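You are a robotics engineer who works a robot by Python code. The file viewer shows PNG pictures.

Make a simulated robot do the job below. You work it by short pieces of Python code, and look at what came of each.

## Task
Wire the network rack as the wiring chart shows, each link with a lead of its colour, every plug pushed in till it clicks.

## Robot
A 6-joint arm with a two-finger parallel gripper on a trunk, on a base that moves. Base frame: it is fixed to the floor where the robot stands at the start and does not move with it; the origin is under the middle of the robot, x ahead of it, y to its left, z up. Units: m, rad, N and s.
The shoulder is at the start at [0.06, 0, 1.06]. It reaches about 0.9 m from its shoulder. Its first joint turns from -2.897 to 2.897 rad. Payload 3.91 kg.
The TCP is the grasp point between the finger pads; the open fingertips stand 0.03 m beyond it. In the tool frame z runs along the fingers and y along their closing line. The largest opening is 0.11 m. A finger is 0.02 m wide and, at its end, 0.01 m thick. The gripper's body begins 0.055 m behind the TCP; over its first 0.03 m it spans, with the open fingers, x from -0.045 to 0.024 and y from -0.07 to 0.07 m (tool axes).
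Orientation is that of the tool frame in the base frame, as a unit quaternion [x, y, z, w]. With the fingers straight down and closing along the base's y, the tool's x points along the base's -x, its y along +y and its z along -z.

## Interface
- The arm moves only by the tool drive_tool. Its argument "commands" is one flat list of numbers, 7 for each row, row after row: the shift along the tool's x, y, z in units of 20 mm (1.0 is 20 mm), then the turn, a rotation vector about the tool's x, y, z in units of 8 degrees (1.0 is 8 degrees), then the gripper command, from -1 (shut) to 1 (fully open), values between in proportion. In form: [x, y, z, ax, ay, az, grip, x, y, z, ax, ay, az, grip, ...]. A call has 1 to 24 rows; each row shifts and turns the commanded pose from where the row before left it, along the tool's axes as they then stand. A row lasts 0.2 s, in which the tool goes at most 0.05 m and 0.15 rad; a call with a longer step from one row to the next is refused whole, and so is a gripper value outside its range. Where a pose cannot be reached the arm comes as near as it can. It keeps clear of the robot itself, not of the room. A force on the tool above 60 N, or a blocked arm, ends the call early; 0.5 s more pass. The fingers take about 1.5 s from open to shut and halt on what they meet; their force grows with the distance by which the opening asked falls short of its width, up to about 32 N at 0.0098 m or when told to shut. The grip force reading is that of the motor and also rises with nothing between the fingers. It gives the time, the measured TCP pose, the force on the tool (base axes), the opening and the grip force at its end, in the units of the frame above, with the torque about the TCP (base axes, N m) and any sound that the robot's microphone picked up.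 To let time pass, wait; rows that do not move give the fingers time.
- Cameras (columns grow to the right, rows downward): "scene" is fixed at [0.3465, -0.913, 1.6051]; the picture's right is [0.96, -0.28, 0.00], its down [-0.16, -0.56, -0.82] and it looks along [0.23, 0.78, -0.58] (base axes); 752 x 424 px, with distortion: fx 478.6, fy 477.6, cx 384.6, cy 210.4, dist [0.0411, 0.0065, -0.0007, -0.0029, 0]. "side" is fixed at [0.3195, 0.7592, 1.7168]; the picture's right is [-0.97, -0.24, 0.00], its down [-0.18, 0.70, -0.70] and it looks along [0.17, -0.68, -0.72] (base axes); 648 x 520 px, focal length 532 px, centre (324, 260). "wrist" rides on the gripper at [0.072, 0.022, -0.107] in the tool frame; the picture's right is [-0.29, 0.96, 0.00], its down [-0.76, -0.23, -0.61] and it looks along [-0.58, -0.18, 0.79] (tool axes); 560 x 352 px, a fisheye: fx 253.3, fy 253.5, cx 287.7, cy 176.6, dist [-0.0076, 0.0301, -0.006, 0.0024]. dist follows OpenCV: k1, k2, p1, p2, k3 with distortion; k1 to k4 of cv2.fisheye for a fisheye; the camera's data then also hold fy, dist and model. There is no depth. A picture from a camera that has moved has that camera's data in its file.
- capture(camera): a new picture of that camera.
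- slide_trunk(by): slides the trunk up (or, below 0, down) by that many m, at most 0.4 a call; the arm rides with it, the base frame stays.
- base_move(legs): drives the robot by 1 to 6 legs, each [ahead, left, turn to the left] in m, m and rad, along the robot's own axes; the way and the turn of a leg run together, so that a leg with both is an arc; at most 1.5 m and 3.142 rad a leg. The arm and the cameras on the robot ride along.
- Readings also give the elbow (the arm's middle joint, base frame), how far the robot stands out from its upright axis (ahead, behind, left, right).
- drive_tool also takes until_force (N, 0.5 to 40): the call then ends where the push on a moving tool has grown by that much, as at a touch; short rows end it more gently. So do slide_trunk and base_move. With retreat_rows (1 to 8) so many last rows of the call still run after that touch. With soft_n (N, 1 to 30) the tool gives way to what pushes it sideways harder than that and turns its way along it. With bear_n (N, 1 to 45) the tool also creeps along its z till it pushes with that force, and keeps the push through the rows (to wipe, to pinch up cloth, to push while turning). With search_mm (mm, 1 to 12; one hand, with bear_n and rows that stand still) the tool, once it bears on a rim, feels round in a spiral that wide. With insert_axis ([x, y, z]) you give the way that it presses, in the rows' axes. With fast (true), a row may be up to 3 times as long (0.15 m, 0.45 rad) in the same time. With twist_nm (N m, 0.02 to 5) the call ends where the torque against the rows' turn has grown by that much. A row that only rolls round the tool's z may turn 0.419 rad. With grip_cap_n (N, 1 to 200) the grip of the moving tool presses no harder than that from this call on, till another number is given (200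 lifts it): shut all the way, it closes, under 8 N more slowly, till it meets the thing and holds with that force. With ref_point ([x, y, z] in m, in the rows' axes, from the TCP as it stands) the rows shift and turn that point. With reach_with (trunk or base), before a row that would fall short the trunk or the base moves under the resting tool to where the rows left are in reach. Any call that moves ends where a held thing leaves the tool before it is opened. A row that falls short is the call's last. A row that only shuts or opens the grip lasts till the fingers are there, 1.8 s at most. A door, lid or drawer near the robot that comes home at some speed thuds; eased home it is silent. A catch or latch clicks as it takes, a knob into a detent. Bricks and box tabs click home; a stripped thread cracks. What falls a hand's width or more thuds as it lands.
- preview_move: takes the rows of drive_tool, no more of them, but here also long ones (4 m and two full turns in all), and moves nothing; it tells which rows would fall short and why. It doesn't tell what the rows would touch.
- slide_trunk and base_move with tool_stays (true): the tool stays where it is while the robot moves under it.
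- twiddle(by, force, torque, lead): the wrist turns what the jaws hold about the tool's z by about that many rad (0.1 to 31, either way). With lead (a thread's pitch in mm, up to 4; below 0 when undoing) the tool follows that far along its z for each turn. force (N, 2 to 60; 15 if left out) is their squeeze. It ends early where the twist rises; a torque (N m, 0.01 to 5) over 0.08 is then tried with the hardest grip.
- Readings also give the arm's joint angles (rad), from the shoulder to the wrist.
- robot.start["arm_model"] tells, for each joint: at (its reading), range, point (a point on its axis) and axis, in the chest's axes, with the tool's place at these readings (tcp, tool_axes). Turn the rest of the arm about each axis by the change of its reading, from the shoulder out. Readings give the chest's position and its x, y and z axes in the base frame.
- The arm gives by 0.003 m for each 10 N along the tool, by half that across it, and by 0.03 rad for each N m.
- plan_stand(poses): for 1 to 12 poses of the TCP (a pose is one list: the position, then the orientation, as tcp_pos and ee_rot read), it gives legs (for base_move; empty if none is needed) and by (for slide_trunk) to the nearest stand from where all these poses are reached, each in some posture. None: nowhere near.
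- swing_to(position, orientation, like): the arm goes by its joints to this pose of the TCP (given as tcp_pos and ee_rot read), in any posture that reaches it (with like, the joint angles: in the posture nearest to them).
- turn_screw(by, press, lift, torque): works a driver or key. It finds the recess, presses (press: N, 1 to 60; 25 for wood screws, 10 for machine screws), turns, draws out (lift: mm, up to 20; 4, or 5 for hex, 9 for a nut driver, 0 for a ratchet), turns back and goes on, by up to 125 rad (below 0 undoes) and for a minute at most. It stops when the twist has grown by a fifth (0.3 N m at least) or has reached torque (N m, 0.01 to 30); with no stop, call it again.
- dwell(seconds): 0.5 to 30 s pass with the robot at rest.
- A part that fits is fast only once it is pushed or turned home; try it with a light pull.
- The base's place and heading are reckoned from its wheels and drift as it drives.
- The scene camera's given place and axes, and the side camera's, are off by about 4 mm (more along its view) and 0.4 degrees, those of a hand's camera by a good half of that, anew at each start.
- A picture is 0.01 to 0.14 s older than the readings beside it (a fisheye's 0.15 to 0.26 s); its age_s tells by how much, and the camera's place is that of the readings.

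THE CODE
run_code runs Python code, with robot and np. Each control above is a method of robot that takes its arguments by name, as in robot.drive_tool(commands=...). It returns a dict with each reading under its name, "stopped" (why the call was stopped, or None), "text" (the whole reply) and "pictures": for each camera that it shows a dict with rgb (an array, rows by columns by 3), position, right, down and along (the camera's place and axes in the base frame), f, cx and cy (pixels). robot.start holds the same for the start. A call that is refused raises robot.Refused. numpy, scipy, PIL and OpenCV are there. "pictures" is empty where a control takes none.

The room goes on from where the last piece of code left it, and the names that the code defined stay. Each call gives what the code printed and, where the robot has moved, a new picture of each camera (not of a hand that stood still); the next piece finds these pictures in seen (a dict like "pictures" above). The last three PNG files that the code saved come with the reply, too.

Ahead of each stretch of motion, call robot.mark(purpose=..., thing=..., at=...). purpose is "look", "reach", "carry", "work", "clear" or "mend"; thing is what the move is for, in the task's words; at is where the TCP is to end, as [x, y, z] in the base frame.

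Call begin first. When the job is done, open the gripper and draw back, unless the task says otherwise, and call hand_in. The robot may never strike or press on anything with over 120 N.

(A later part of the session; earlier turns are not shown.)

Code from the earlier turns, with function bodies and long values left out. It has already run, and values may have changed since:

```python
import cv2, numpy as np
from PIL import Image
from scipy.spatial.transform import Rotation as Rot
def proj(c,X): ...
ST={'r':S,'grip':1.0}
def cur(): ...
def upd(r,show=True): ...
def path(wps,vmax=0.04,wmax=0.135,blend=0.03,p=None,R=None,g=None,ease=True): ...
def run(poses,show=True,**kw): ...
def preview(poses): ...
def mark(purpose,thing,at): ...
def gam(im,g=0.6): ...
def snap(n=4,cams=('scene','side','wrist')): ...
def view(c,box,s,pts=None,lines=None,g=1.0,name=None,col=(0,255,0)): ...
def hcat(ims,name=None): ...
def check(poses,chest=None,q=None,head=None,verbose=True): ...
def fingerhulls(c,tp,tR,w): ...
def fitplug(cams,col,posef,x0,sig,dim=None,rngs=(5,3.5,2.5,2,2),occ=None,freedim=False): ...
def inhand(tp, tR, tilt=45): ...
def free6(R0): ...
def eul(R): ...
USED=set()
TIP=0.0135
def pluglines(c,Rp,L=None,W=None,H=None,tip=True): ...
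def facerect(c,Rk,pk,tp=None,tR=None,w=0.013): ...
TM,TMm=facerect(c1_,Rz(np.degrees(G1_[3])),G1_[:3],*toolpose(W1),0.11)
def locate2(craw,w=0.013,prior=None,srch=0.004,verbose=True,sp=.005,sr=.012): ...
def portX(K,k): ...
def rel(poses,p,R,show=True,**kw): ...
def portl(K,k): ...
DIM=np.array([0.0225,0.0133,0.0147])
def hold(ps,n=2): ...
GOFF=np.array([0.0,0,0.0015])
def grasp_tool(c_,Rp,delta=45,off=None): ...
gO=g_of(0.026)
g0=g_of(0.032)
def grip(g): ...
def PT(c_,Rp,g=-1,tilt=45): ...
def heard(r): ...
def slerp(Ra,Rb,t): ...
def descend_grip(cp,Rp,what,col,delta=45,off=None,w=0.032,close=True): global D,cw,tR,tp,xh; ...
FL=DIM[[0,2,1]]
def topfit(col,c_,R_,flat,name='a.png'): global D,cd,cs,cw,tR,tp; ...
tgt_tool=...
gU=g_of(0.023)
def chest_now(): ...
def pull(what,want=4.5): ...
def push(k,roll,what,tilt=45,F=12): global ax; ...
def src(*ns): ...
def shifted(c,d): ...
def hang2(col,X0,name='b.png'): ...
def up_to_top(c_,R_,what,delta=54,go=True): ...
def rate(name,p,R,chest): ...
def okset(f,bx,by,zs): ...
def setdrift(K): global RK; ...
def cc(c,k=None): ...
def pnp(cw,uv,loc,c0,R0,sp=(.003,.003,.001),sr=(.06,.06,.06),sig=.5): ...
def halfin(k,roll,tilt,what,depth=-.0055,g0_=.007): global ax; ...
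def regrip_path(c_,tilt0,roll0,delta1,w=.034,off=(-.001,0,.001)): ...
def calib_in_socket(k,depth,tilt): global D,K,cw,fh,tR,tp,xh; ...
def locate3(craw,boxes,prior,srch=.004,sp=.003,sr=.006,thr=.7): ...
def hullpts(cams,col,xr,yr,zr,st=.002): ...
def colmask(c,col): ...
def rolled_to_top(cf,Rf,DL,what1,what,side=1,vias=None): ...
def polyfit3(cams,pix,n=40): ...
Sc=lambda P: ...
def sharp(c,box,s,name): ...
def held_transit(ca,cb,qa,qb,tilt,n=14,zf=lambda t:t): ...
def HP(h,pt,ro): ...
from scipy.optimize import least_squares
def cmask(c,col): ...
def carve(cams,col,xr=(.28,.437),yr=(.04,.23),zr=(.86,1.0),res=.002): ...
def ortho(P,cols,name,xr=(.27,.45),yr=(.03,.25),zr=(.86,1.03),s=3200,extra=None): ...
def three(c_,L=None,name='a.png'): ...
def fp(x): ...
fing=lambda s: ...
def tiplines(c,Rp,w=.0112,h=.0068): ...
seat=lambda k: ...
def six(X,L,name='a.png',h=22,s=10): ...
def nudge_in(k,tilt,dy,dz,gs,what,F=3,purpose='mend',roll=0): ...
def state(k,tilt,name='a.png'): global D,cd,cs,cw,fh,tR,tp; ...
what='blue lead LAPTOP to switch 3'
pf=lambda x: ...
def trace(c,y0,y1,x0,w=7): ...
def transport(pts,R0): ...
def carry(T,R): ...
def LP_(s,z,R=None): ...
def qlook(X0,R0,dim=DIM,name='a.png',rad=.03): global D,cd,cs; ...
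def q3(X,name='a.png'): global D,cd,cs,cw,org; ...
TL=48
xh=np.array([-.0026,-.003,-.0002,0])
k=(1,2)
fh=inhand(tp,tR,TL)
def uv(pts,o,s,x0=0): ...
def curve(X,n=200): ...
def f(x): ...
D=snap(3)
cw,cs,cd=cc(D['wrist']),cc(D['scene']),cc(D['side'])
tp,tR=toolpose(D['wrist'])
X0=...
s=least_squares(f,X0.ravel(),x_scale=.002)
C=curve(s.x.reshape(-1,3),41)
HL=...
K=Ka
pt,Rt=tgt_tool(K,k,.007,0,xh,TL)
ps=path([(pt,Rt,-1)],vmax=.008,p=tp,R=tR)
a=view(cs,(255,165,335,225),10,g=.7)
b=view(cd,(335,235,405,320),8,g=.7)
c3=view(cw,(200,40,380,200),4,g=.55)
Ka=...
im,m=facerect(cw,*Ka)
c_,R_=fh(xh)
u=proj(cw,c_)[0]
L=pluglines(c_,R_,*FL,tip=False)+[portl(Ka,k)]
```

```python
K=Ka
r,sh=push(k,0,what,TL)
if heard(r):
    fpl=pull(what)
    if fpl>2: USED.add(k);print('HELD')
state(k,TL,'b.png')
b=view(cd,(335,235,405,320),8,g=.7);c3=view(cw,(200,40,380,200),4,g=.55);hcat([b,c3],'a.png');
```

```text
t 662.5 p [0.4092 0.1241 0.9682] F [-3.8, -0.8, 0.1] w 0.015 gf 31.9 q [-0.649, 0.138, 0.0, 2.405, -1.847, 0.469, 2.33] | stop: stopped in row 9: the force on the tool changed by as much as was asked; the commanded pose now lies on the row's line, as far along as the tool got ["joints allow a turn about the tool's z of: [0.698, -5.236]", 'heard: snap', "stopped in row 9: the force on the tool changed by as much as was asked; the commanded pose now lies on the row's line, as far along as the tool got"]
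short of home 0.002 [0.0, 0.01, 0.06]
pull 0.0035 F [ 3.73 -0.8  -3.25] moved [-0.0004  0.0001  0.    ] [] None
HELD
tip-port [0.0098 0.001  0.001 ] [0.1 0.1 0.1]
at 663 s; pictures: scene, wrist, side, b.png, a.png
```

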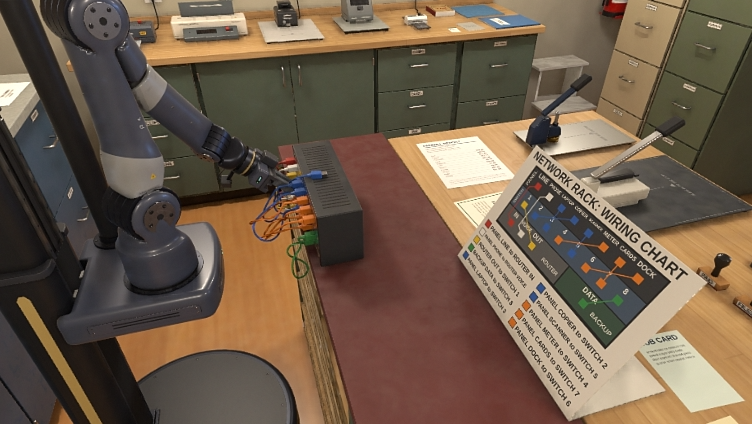

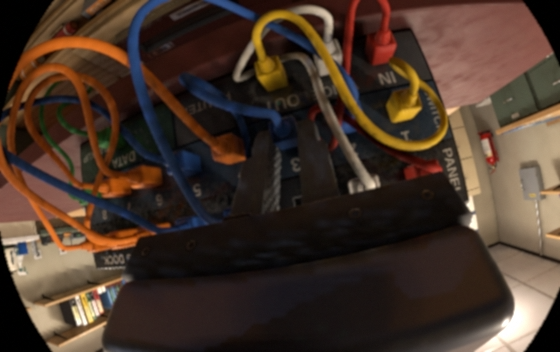

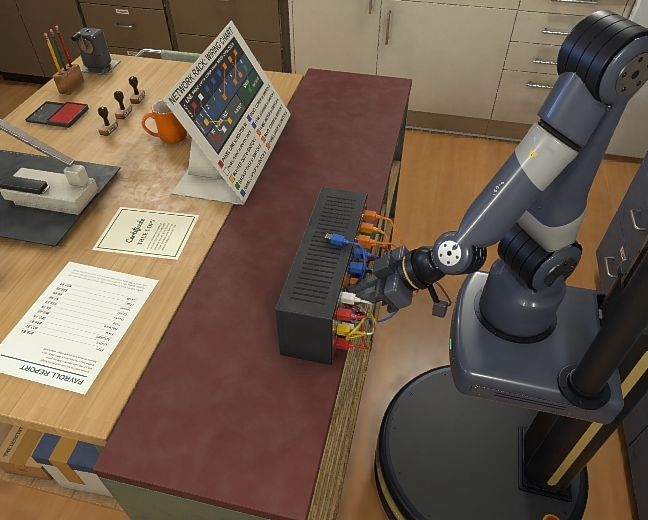

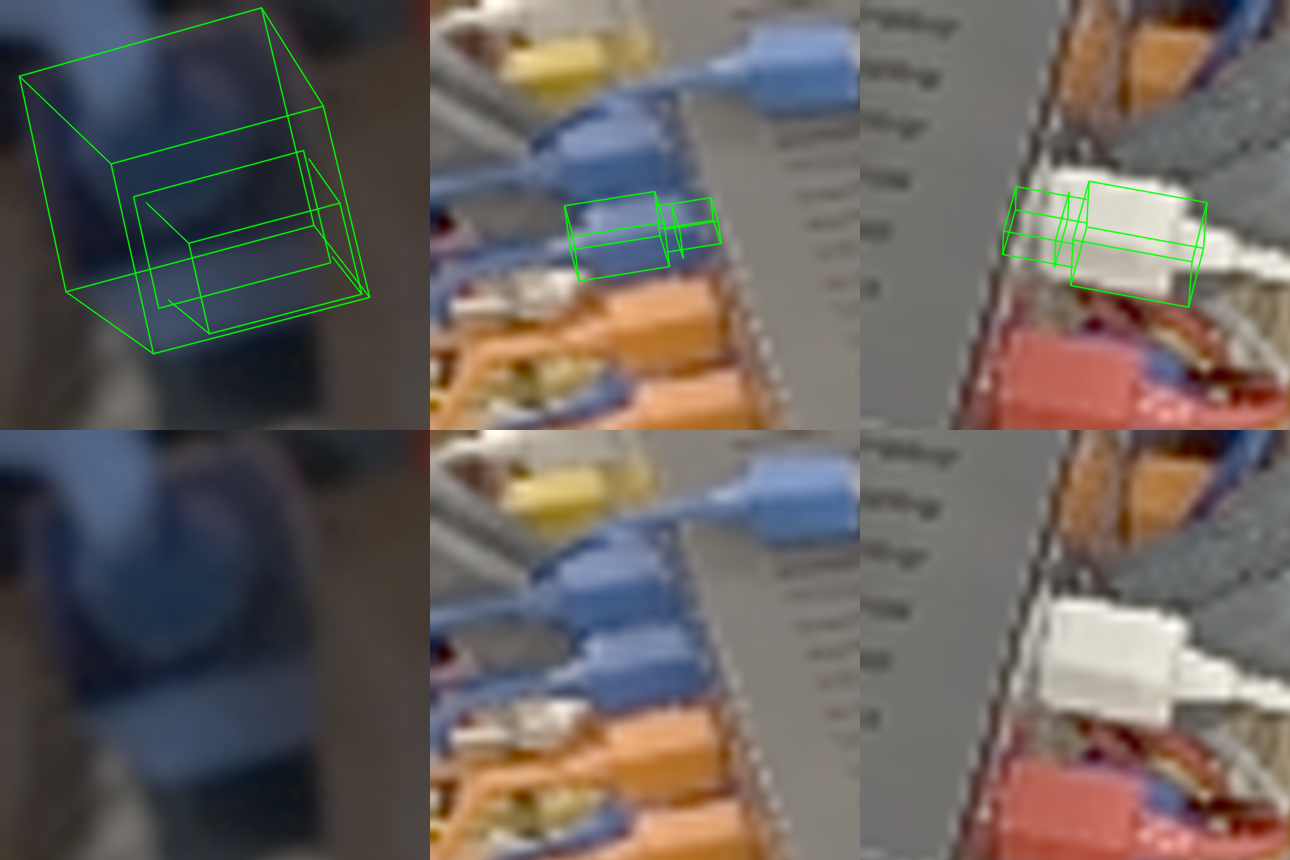

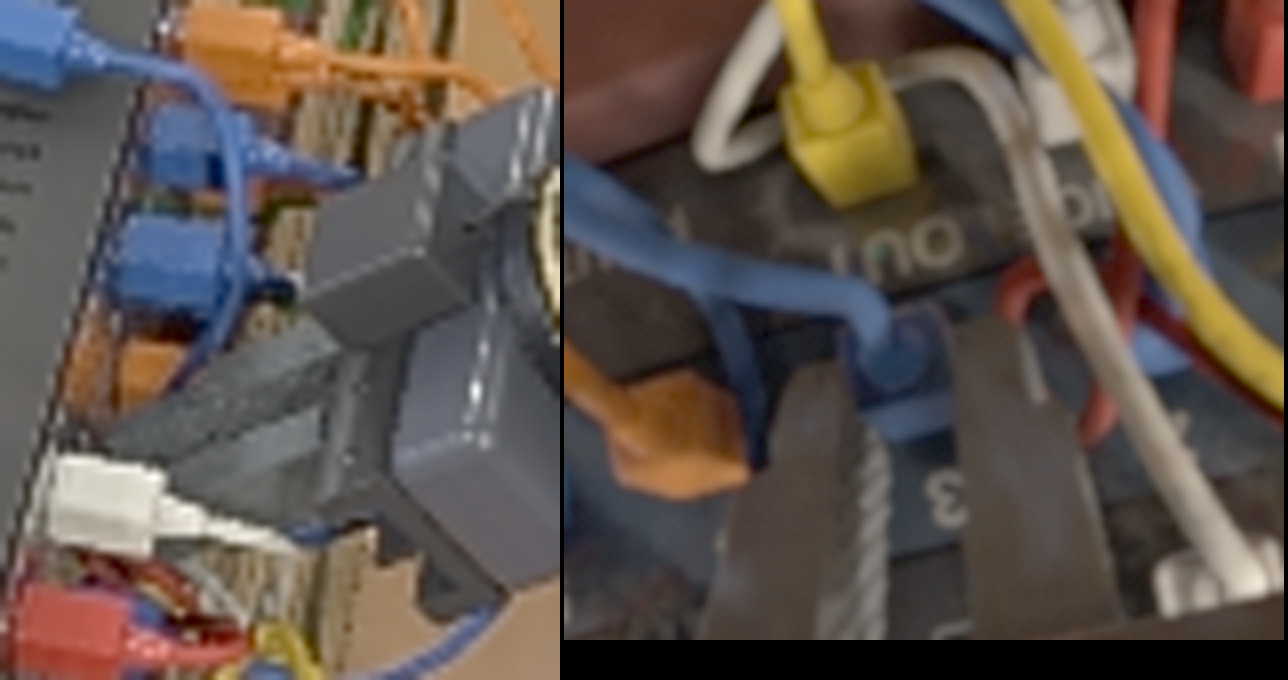

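```python
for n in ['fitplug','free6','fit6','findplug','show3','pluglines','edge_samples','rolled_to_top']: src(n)
Ds=snap(10,('scene','side'));cs,cd=cc(Ds['scene']),cc(Ds['side'])
Q=np.array([.472,.056,1.026]);ims=[]
for c in(cs,cd):
    u=proj(c,Q)[0];b=(int(u[0])-22,int(u[1])-16,int(u[0])+22,int(u[1])+16);print(b);ims.append(view(c,b,18,g=.8))
hcat(ims,'a.png');
```

```text
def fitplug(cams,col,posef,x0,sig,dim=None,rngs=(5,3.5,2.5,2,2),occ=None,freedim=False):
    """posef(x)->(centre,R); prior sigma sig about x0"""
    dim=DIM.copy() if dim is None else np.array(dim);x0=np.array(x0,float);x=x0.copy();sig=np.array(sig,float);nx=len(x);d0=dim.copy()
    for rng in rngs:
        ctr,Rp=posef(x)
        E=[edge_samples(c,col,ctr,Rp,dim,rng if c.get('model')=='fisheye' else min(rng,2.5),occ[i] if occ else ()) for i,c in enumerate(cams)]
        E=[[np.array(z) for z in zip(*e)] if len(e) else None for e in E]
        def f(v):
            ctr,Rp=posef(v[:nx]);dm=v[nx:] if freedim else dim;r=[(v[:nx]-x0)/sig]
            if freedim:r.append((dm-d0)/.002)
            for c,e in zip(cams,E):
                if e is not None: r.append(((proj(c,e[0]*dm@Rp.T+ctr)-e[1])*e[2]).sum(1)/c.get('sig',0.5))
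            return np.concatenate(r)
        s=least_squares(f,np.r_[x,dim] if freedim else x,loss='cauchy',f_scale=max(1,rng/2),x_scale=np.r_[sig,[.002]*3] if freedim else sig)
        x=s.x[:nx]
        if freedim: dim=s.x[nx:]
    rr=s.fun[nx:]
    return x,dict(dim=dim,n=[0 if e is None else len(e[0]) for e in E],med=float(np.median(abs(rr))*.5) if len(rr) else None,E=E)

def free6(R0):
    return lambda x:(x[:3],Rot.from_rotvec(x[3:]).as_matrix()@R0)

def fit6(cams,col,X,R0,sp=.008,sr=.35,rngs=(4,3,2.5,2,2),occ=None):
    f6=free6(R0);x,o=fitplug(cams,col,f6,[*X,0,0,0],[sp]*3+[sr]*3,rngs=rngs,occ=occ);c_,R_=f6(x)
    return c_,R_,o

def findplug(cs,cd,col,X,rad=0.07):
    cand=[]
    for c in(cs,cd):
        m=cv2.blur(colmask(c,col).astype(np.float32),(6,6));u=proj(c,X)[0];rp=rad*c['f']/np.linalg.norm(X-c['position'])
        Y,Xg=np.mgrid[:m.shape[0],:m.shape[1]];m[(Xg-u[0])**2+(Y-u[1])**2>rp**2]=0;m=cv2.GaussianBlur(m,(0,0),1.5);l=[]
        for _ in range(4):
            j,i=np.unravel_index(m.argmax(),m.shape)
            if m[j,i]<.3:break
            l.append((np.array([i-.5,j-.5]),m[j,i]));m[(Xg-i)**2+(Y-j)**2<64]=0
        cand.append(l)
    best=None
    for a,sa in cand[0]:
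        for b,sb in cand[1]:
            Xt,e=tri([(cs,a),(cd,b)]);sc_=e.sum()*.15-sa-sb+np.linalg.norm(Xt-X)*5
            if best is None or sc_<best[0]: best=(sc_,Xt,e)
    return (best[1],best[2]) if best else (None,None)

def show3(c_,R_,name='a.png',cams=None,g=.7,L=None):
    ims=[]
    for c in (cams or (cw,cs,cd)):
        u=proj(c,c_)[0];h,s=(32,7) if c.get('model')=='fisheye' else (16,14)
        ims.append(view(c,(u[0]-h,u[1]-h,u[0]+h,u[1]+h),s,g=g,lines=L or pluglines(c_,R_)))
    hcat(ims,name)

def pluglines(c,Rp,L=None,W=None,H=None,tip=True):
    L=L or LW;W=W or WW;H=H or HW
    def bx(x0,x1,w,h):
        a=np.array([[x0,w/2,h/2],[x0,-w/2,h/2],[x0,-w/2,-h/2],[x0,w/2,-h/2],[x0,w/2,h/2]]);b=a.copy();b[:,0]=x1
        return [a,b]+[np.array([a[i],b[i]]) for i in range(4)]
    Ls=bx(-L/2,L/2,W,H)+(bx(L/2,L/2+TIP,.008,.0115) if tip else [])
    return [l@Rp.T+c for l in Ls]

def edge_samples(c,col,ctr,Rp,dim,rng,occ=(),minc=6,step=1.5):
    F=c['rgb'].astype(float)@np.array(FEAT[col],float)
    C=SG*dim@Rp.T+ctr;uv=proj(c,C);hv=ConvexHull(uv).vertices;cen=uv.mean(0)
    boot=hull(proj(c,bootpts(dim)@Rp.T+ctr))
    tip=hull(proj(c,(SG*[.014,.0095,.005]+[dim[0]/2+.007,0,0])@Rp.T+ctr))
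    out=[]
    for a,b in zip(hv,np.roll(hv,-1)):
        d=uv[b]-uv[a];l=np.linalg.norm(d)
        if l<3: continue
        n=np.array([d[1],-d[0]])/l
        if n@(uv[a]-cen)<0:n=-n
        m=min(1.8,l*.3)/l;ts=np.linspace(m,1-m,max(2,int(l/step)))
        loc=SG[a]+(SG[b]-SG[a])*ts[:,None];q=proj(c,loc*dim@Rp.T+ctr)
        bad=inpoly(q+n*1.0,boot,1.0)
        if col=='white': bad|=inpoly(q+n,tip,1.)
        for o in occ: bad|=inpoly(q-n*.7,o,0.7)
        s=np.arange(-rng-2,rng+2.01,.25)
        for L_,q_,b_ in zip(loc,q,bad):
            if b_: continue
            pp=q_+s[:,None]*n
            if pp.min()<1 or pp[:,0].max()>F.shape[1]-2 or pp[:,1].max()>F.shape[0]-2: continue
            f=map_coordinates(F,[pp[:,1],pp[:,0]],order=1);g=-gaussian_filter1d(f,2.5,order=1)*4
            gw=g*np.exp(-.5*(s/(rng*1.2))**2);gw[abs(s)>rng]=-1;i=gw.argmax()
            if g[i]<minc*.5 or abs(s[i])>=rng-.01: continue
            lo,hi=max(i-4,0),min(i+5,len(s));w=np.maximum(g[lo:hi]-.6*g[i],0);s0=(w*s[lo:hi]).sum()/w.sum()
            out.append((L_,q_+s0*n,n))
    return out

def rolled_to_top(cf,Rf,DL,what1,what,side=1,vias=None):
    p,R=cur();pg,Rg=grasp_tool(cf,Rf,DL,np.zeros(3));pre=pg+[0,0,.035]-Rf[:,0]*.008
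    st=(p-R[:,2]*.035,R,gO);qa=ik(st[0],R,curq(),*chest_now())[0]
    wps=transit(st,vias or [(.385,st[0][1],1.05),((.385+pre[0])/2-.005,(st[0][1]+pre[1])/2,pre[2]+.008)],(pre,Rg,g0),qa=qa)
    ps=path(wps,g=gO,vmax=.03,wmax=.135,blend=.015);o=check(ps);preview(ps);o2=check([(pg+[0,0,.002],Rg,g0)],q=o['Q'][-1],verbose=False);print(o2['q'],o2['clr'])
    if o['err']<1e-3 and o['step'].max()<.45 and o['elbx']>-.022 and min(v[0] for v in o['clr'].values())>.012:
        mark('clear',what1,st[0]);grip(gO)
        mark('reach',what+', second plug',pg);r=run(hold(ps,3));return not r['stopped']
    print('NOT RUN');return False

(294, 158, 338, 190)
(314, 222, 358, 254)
at 663 s; pictures: a.png
```

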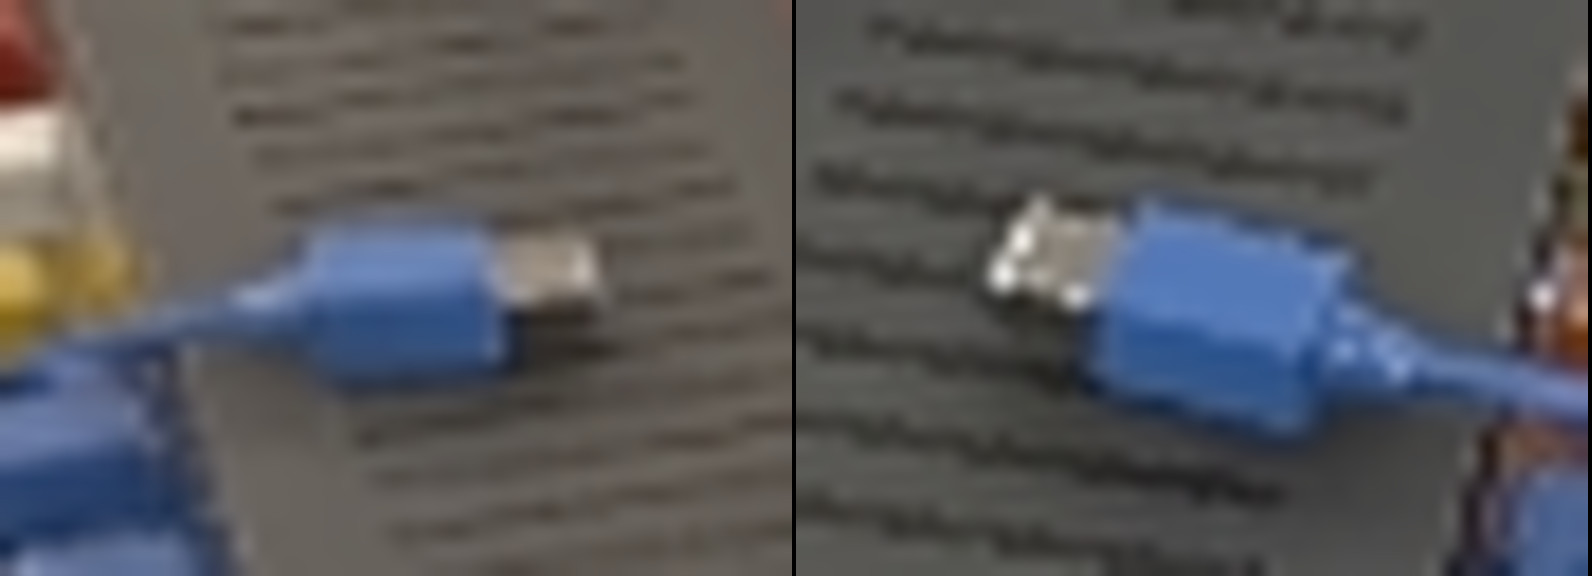

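```python
for c in(cs,cd):c['sig']=.5
res={}
for nm,dim,ro in(('flat',FL,0),('tall',DIM,0),('r20',FL,20),('r-20',FL,-20)):
    f6=free6(HP(0,0,ro));x,o=fitplug([cs,cd],'blue',f6,[*Q,0,0,0],[.004]*3+[.3,.1,.2],dim=dim,rngs=(4,3,2,2,2));c2,R2=f6(x);res[nm]=(c2,R2);print(nm,c2,eul(R2),round(o['med'],3),o['n'])
cQ,RQ=res['flat'];ims=[]
for c in(cs,cd):
    u=proj(c,Q)[0];b=(int(u[0])-22,int(u[1])-16,int(u[0])+22,int(u[1])+16);ims.append(view(c,b,18,g=.8,lines=pluglines(cQ,RQ,*FL,tip=False)+tiplines(cQ,RQ)))
hcat(ims,'a.png');print(gU,g0,gO,GOFF,ST['r']['chest position'],ST['r']['trunk travel left (down, up)']);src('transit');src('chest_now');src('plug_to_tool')
```

```text
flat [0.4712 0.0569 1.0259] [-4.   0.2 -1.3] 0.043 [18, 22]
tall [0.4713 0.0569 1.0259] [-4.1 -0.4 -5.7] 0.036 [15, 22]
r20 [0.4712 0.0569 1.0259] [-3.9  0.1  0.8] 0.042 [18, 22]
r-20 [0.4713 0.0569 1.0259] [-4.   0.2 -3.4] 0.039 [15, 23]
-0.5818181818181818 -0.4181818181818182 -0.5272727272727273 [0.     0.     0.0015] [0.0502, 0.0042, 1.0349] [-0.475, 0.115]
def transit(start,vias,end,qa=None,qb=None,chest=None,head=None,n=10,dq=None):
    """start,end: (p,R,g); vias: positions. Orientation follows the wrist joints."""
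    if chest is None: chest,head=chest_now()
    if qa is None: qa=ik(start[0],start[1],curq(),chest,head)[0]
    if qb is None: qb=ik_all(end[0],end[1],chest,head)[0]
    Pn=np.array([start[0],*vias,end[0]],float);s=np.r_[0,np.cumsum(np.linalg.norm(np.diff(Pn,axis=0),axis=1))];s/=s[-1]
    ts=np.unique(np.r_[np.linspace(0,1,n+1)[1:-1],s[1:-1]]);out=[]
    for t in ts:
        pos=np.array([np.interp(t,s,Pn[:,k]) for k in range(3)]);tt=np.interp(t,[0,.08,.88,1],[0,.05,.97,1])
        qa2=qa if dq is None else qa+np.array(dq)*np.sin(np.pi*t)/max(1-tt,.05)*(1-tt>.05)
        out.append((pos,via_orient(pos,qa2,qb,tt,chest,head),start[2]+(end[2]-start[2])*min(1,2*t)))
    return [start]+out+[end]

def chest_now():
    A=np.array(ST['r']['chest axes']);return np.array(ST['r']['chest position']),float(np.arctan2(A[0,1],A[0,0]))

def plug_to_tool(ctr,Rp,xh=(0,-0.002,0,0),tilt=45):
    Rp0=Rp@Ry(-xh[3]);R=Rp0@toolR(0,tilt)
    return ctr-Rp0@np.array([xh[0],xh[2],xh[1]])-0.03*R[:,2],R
at 663 s; pictures: a.png
```

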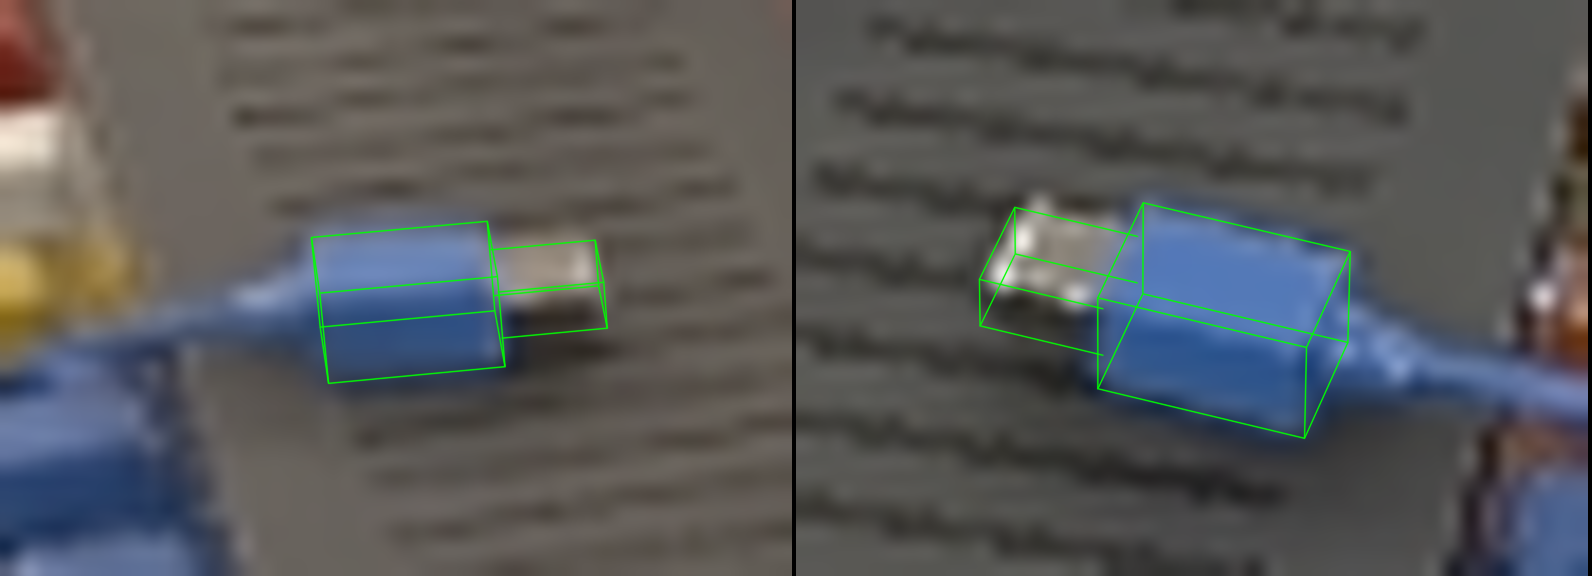

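```python
RQ=HP(-4,0,0);cQ=np.array([.4712,.0569,1.0261])
p,R=cur()
for DL in(45,50,54):
    pg,Rg=grasp_tool(cQ,RQ,DL,np.zeros(3));pre=pg+[0,0,.035]-RQ[:,0]*.008
    st=(p-R[:,2]*.042,R,gU);v1=np.array([st[0][0]+.004,st[0][1]-.003,1.06]);v2=np.array([(v1[0]+pre[0])/2,v1[1]*.5+pre[1]*.5,pre[2]+.004])
    ps=path([st,(v1,slerp(R,Rg,.4),gU),(v2,slerp(R,Rg,.85),g0),(pre,Rg,g0)],g=gU,vmax=.03,wmax=.135,blend=.015);print(DL,pre);o=check(ps);preview(ps+[(pg,Rg,g0)])
    o2=check([(pg,Rg,g0)],q=o['Q'][-1],verbose=False);print(o2['q'],o2['clr'])
```

```text
45 [0.4421 0.0589 1.0823]
{'n': 8, 'err': np.float64(0.0), 'elbx': np.float64(-0.044), 'step': array([0.14, 0.13, 0.07, 0.28, 0.08, 0.29]), 'marg': array([2.1 , 1.21, 0.23, 1.16, 1.35, 0.79]), 'q': array([-0.32, -0.19,  2.17, -0.61,  0.5 ,  0.84]), 'minq5': np.float64(0.39), 'clr': {('rack', 'fing'): (0.013, 0)}}
9 every row is in reach
[-0.3  -0.09  2.22 -0.81  0.38  1.05] {('rack', 'fing'): (0.002, 0)}
50 [0.444  0.0588 1.0841]
{'n': 8, 'err': np.float64(0.0), 'elbx': np.float64(-0.041), 'step': array([0.13, 0.13, 0.08, 0.3 , 0.07, 0.33]), 'marg': array([2.11, 1.22, 0.23, 1.16, 1.34, 0.8 ]), 'q': array([-0.29, -0.17,  2.1 , -0.44,  0.59,  0.66]), 'minq5': np.float64(0.39), 'clr': {('rack', 'fing'): (0.013, 0)}}
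9 every row is in reach
[-0.28 -0.08  2.16 -0.54  0.46  0.78] {('rack', 'fing'): (0.003, 0)}
54 [0.4456 0.0587 1.0854]
{'n': 8, 'err': np.float64(0.0), 'elbx': np.float64(-0.038), 'step': array([0.13, 0.13, 0.08, 0.33, 0.08, 0.36]), 'marg': array([2.11, 1.23, 0.23, 1.16, 1.3 , 0.8 ]), 'q': array([-0.27, -0.15,  2.05, -0.34,  0.66,  0.56]), 'minq5': np.float64(0.39), 'clr': {('rack', 'fing'): (0.013, 0)}}
9 every row is in reach
[-0.26 -0.06  2.11 -0.4   0.53  0.63] {('rack', 'fing'): (0.003, 0)}
at 663 s; pictures: scene, wrist, side
```

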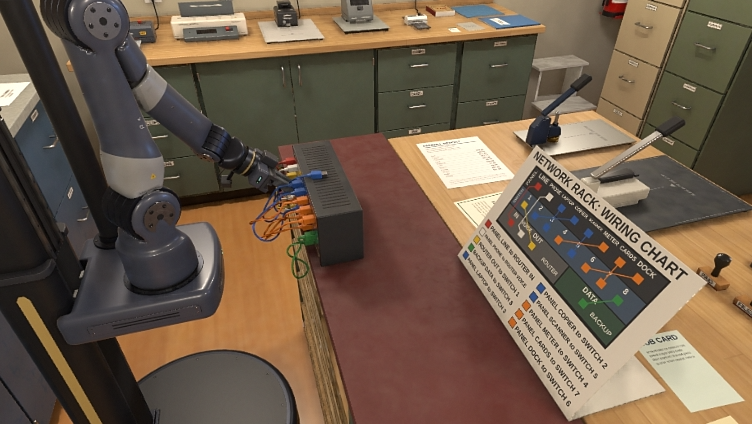

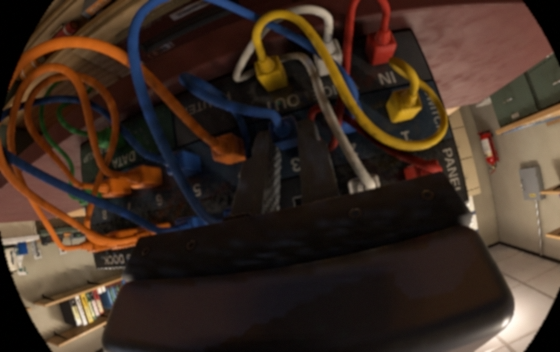

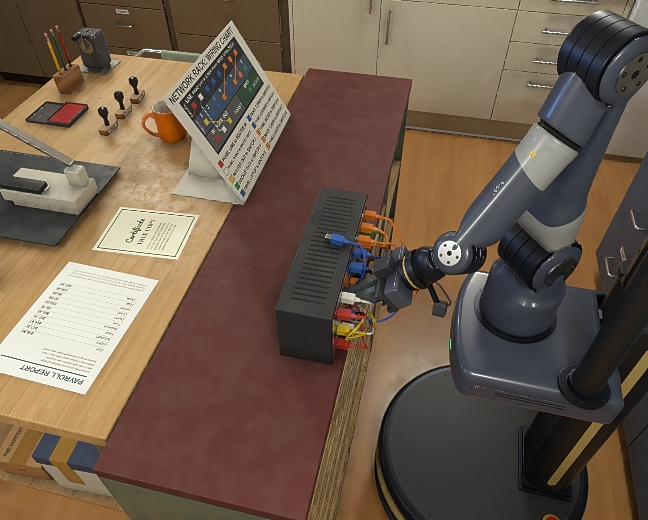

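```python
DL=50;TL=90-DL
pg,Rg=grasp_tool(cQ,RQ,DL,np.zeros(3));pre=pg+[0,0,.035]-RQ[:,0]*.008
st=p-R[:,2]*.04;ch,hd=chest_now();up=np.array([0,0,.05])
ps1=path([(st,R,gU)],g=gU,vmax=.02);o1=check(ps1)
def leg2(p0,R0): return path([((p0+pre)/2+[0,0,.016],slerp(R0,Rg,.5),g0),(pre,Rg,g0)],g=gU,vmax=.028,wmax=.135,blend=.02,p=p0,R=R0)
o2=check(leg2(st+up,R),chest=ch+up,q=o1['Q'][-1])
o3=check([(pg,Rg,g0)],chest=ch+up,q=o2['Q'][-1])
if o2['elbx']>-.024 and o2['err']<1e-3:
    mark('clear',what+', first plug',st);grip(gU);r=run(ps1)
    if not r['stopped'] and np.linalg.norm(r['contact_force'])<3:
        mark('reach',what+', second plug',pg);r=upd(robot.slide_trunk(by=.05))
        r=run(hold(leg2(*cur()),3))
        cQ2,RQ2=topfit('blue',cQ,RQ,True)
```

```text
{'n': 3, 'err': np.float64(0.0), 'elbx': np.float64(0.027), 'step': array([0.05, 0.09, 0.01, 0.19, 0.03, 0.17]), 'marg': array([2.1 , 1.43, 0.22, 1.11, 1.48, 0.75]), 'q': array([-0.76, -0.04,  2.43, -1.47,  0.53,  2.01]), 'minq5': np.float64(0.38), 'clr': {('rack', 'fing'): (0.01, 0)}}
{'n': 5, 'err': np.float64(0.0), 'elbx': np.float64(-0.007), 'step': array([0.12, 0.04, 0.06, 0.24, 0.04, 0.32]), 'marg': array([2.17, 1.34, 0.25, 1.5 , 1.51, 1.16]), 'q': array([-0.29, -0.07,  2.21, -0.62,  0.42,  0.87]), 'minq5': np.float64(0.32), 'clr': {}}
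{'n': 1, 'err': np.float64(0.0), 'elbx': np.float64(0.047), 'step': array([0.01, 0.12, 0.04, 0.28, 0.12, 0.29]), 'marg': array([2.58, 1.51, 0.41, 1.96, 1.71, 1.84]), 'q': array([-0.28,  0.05,  2.24, -0.9 ,  0.29,  1.16]), 'minq5': np.float64(0.2), 'clr': {('rack', 'fing'): (0.003, 0)}}
t 665.4 p [0.4067 0.124  0.9679] F [-0.9, 0.1, 0.7] w 0.0229 gf 0.1 q [-0.654, 0.134, 0.0, 2.409, -1.843, 0.475, 2.33] | stop: None ['mean force: [-0.29, 0.17, -0.08]', "joints allow a turn about the tool's z of: [0.698, -5.236]"]
t 666.3 p [0.3762 0.1224 0.9956] F [-0.4, -0.2, 0.4] w 0.0229 gf 0.1 q [-0.764, -0.054, 0.0, 2.436, -1.456, 0.532, 1.986] | stop: None ["joints allow a turn about the tool's z of: [1.047, -4.887]"]
t 667.5 p [0.3776 0.1223 1.0448] F [0.7, 1.2, 0.2] w 0.0229 gf 0.0 q [-0.764, -0.054, 0.0, 2.436, -1.454, 0.532, 1.984] | stop: None []
t 669.2 p [0.4423 0.0574 1.0826] F [0.0, -0.8, -0.3] w 0.0319 gf 0.1 q [-0.284, -0.073, 0.0, 2.206, -0.606, 0.414, 0.857] | stop: None ['mean force: [0.04, 0.28, -0.07]', "joints allow a turn about the tool's z of: [2.094, -3.84]"]
top fit [0.4664 0.0596 1.0256] [-3.1  3.4  1.8] shift [-0.0048  0.0027 -0.0005] 0.1 [59, 18, 15]
at 669 s; pictures: scene, wrist, side, a.png
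```

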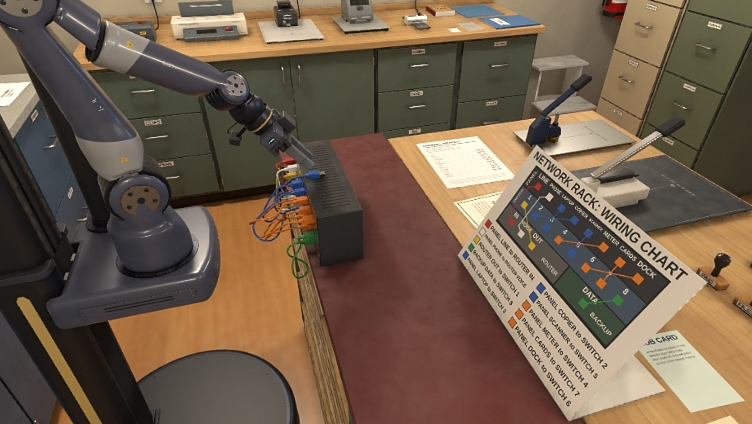

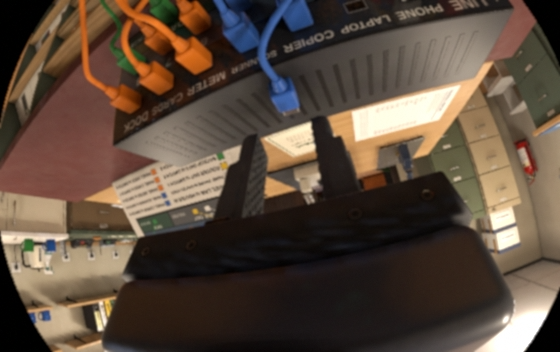

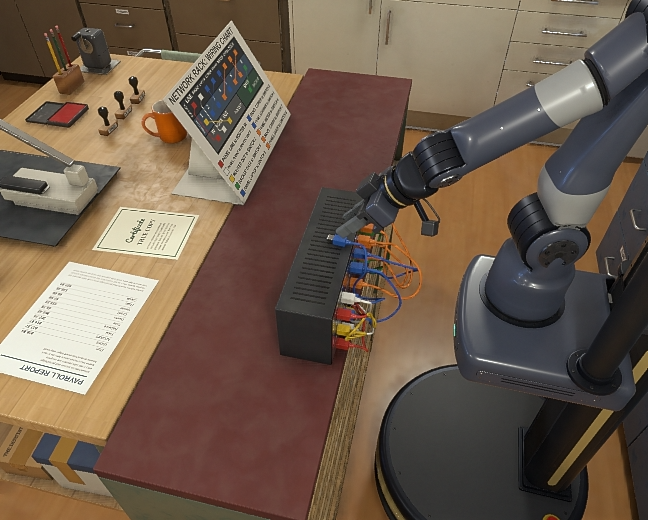

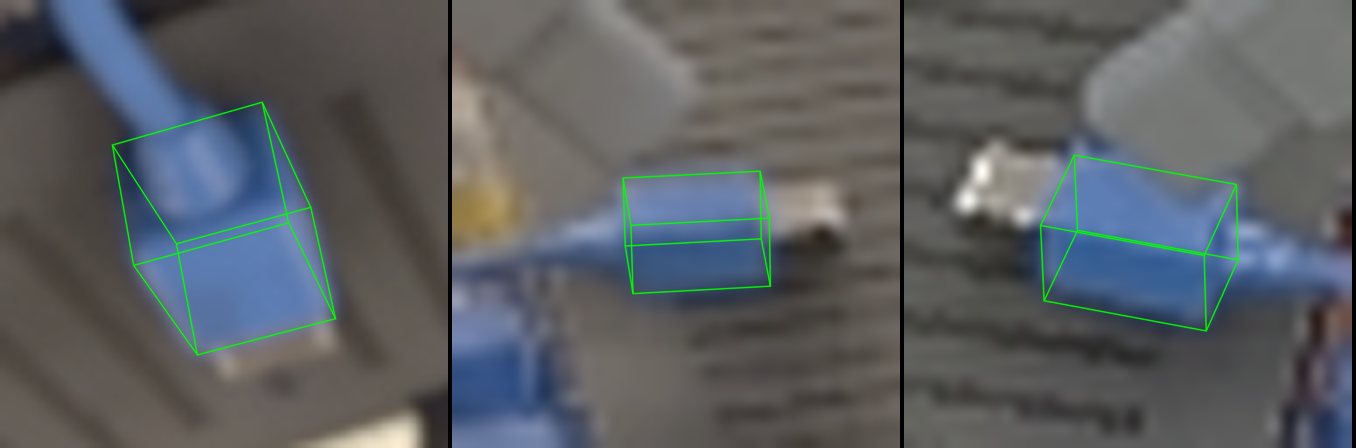

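```python
occ=[[],[h for s_,h in fingerhulls(cs,tp,tR,.032)],[h for s_,h in fingerhulls(cd,tp,tR,.032)]]
fq=lambda x:(x[:3],HP(x[3],0,0))
x,o=fitplug([cw,cs,cd],'blue',fq,[*cQ2,-3],[.002]*3+[4],dim=FL,rngs=(3,2,2),occ=occ);print(x,o['med'],o['n'],tp,cur()[0])
cQ3,RQ3=fq(x)
r=descend_grip(cQ3,RQ3,what+', second plug','blue',DL)
print(xh)
k=(0,2);state(k,TL)
```

```text
[ 0.4662  0.0596  1.0254 -3.0576] 0.09094815619640757 [60, 18, 15] [0.4437 0.0579 1.0826] [0.4423 0.0574 1.0826]
{('rack', 'fing'): (0.003, 3)} 0.0
t 670.6 p [0.445  0.061  1.0493] F [0.1, 0.5, 0.1] w 0.0319 gf 0.0 q [-0.288, 0.03, 0.0, 2.253, -0.862, 0.298, 1.122] | stop: None ["joints allow a turn about the tool's z of: [1.92, -4.189]"]
t 671.3 p [0.4451 0.0595 1.0505] F [-0.2, 0.5, 0.9] w 0.0148 gf 31.9 q [-0.286, 0.026, 0.0, 2.251, -0.853, 0.3, 1.112] | stop: None ['mean force: [0.09, -0.05, 0.12]', "joints allow a turn about the tool's z of: [1.92, -4.189]"]
[-0.     -0.0015  0.      0.    ]
tip-port [ 0.0467 -0.0671  0.0376] [-5.1  0.5  0.1]
at 671 s; pictures: scene, wrist, side, a.png
```

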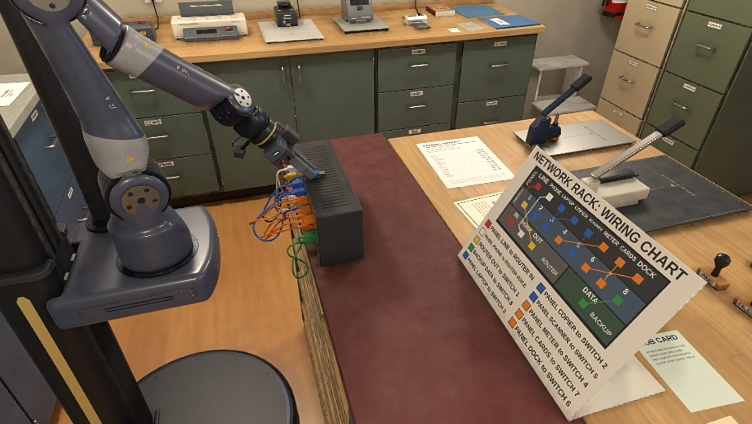

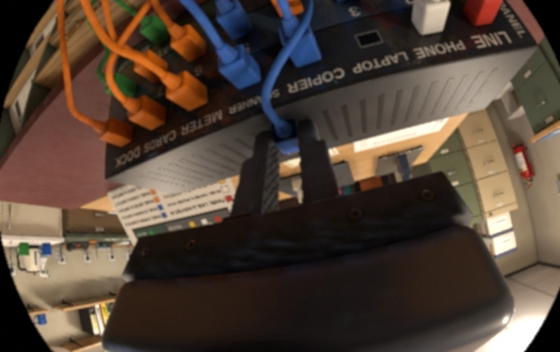

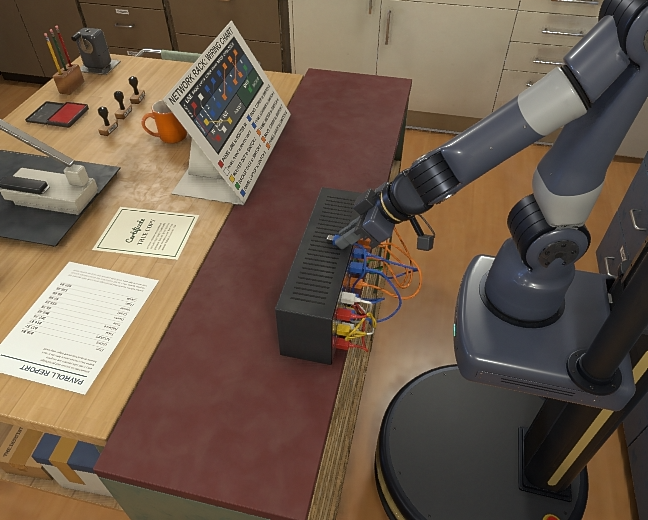

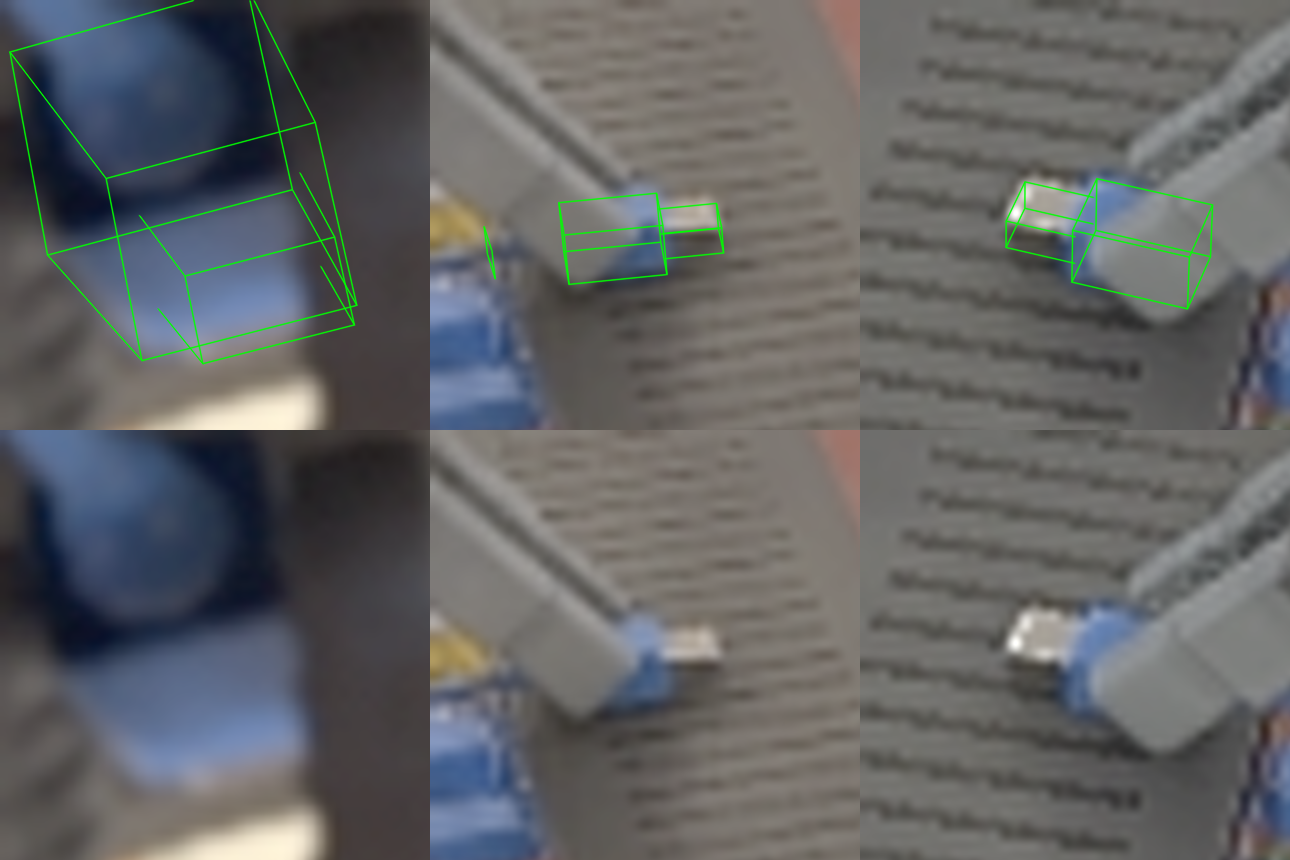

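```python
K=locate2(D['wrist'],w=.015,prior=K);print(portX(K,k),eul(K[0]))
c_,R_=fh(xh);Rk=K[0];pt,Rt=tgt_tool(K,k,.009,0,xh,TL);cT=portX(K,k)-Rk[:,0]*(.009+TIP+DIM[0]/2);print(c_,cT)
Rm=lambda t:slerp(R_,Rk,t)
wps=[PT(c_+[-.003,.002,.014],Rm(.1),-1,TL),PT([.435,.10,1.044],Rm(.6),-1,TL),PT([.403,cT[1]-.002,1.036],Rm(.95),-1,TL),PT([.401,cT[1]-.0003,1.005],Rk,-1,TL),(pt,Rt,-1)]
ps=path(wps,vmax=.016,blend=.012,p=tp,R=tR);o=check(ps);preview(ps)
nose=np.array([(lambda a:a[0]+a[1][:,0]*(TIP+DIM[0]/2))(inhand(q_[0],q_[1],TL)(xh)) for q_ in ps]);print(nose.round(3))
```

```text
patches 3 shift [-0.0006  0.0003  0.001 ] rot [-0.0003 -0.0002 -0.0048] med px 0.01
[0.4417 0.1237 0.9884] [ 1.5 -0.3  0. ]
[0.4659 0.0591 1.0253] [0.408  0.1228 0.9882]
{'n': 11, 'err': np.float64(0.0), 'elbx': np.float64(0.006), 'step': array([0.06, 0.06, 0.02, 0.16, 0.04, 0.16]), 'marg': array([2.2 , 1.37, 0.27, 1.49, 1.51, 1.13]), 'q': array([-0.65,  0.08,  2.38, -1.37,  0.4 ,  1.87]), 'minq5': np.float64(0.22), 'clr': {('rack', 'fing'): (0.011, 0)}}
11 every row is in reach
[[0.489 0.059 1.033]
 [0.482 0.067 1.04 ]
 [0.474 0.08  1.042]
 [0.465 0.092 1.043]
 [0.455 0.103 1.043]
 [0.442 0.112 1.04 ]
 [0.432 0.119 1.035]
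 [0.427 0.122 1.024]
 [0.427 0.123 1.009]
 [0.43  0.123 0.995]
 [0.433 0.123 0.989]]
at 671 s; pictures: scene, wrist, side
```

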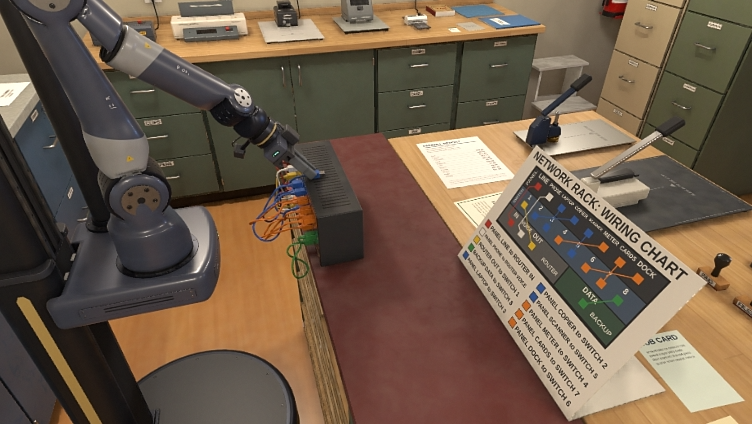

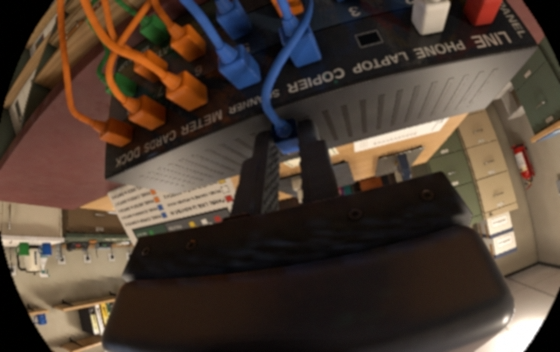

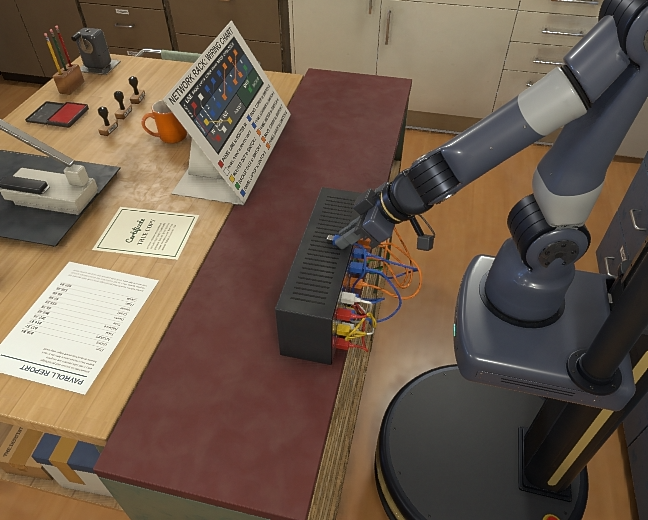

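```python
mark('carry',what+', second plug',pt)
r=rel(hold(ps,2),tp,tR)
state(k,TL,'b.png')
b=view(cd,(325,225,425,330),7,g=.7);c3=view(cw,(170,10,400,200),4,g=.55);hcat([b,c3],'a.png');
```

```text
t 674.0 p [0.3871 0.1241 1.0153] F [-0.4, -0.7, -0.1] w 0.0147 gf 32.4 q [-0.665, 0.073, 0.0, 2.386, -1.374, 0.421, 1.876] | stop: None ['mean force: [0.33, 0.24, 0.0]', "joints allow a turn about the tool's z of: [1.047, -4.887]"]
tip-port [-0.0107  0.0004  0.0009] [-0.  -0.3 -0.4]
at 674 s; pictures: scene, wrist, side, b.png, a.png
```

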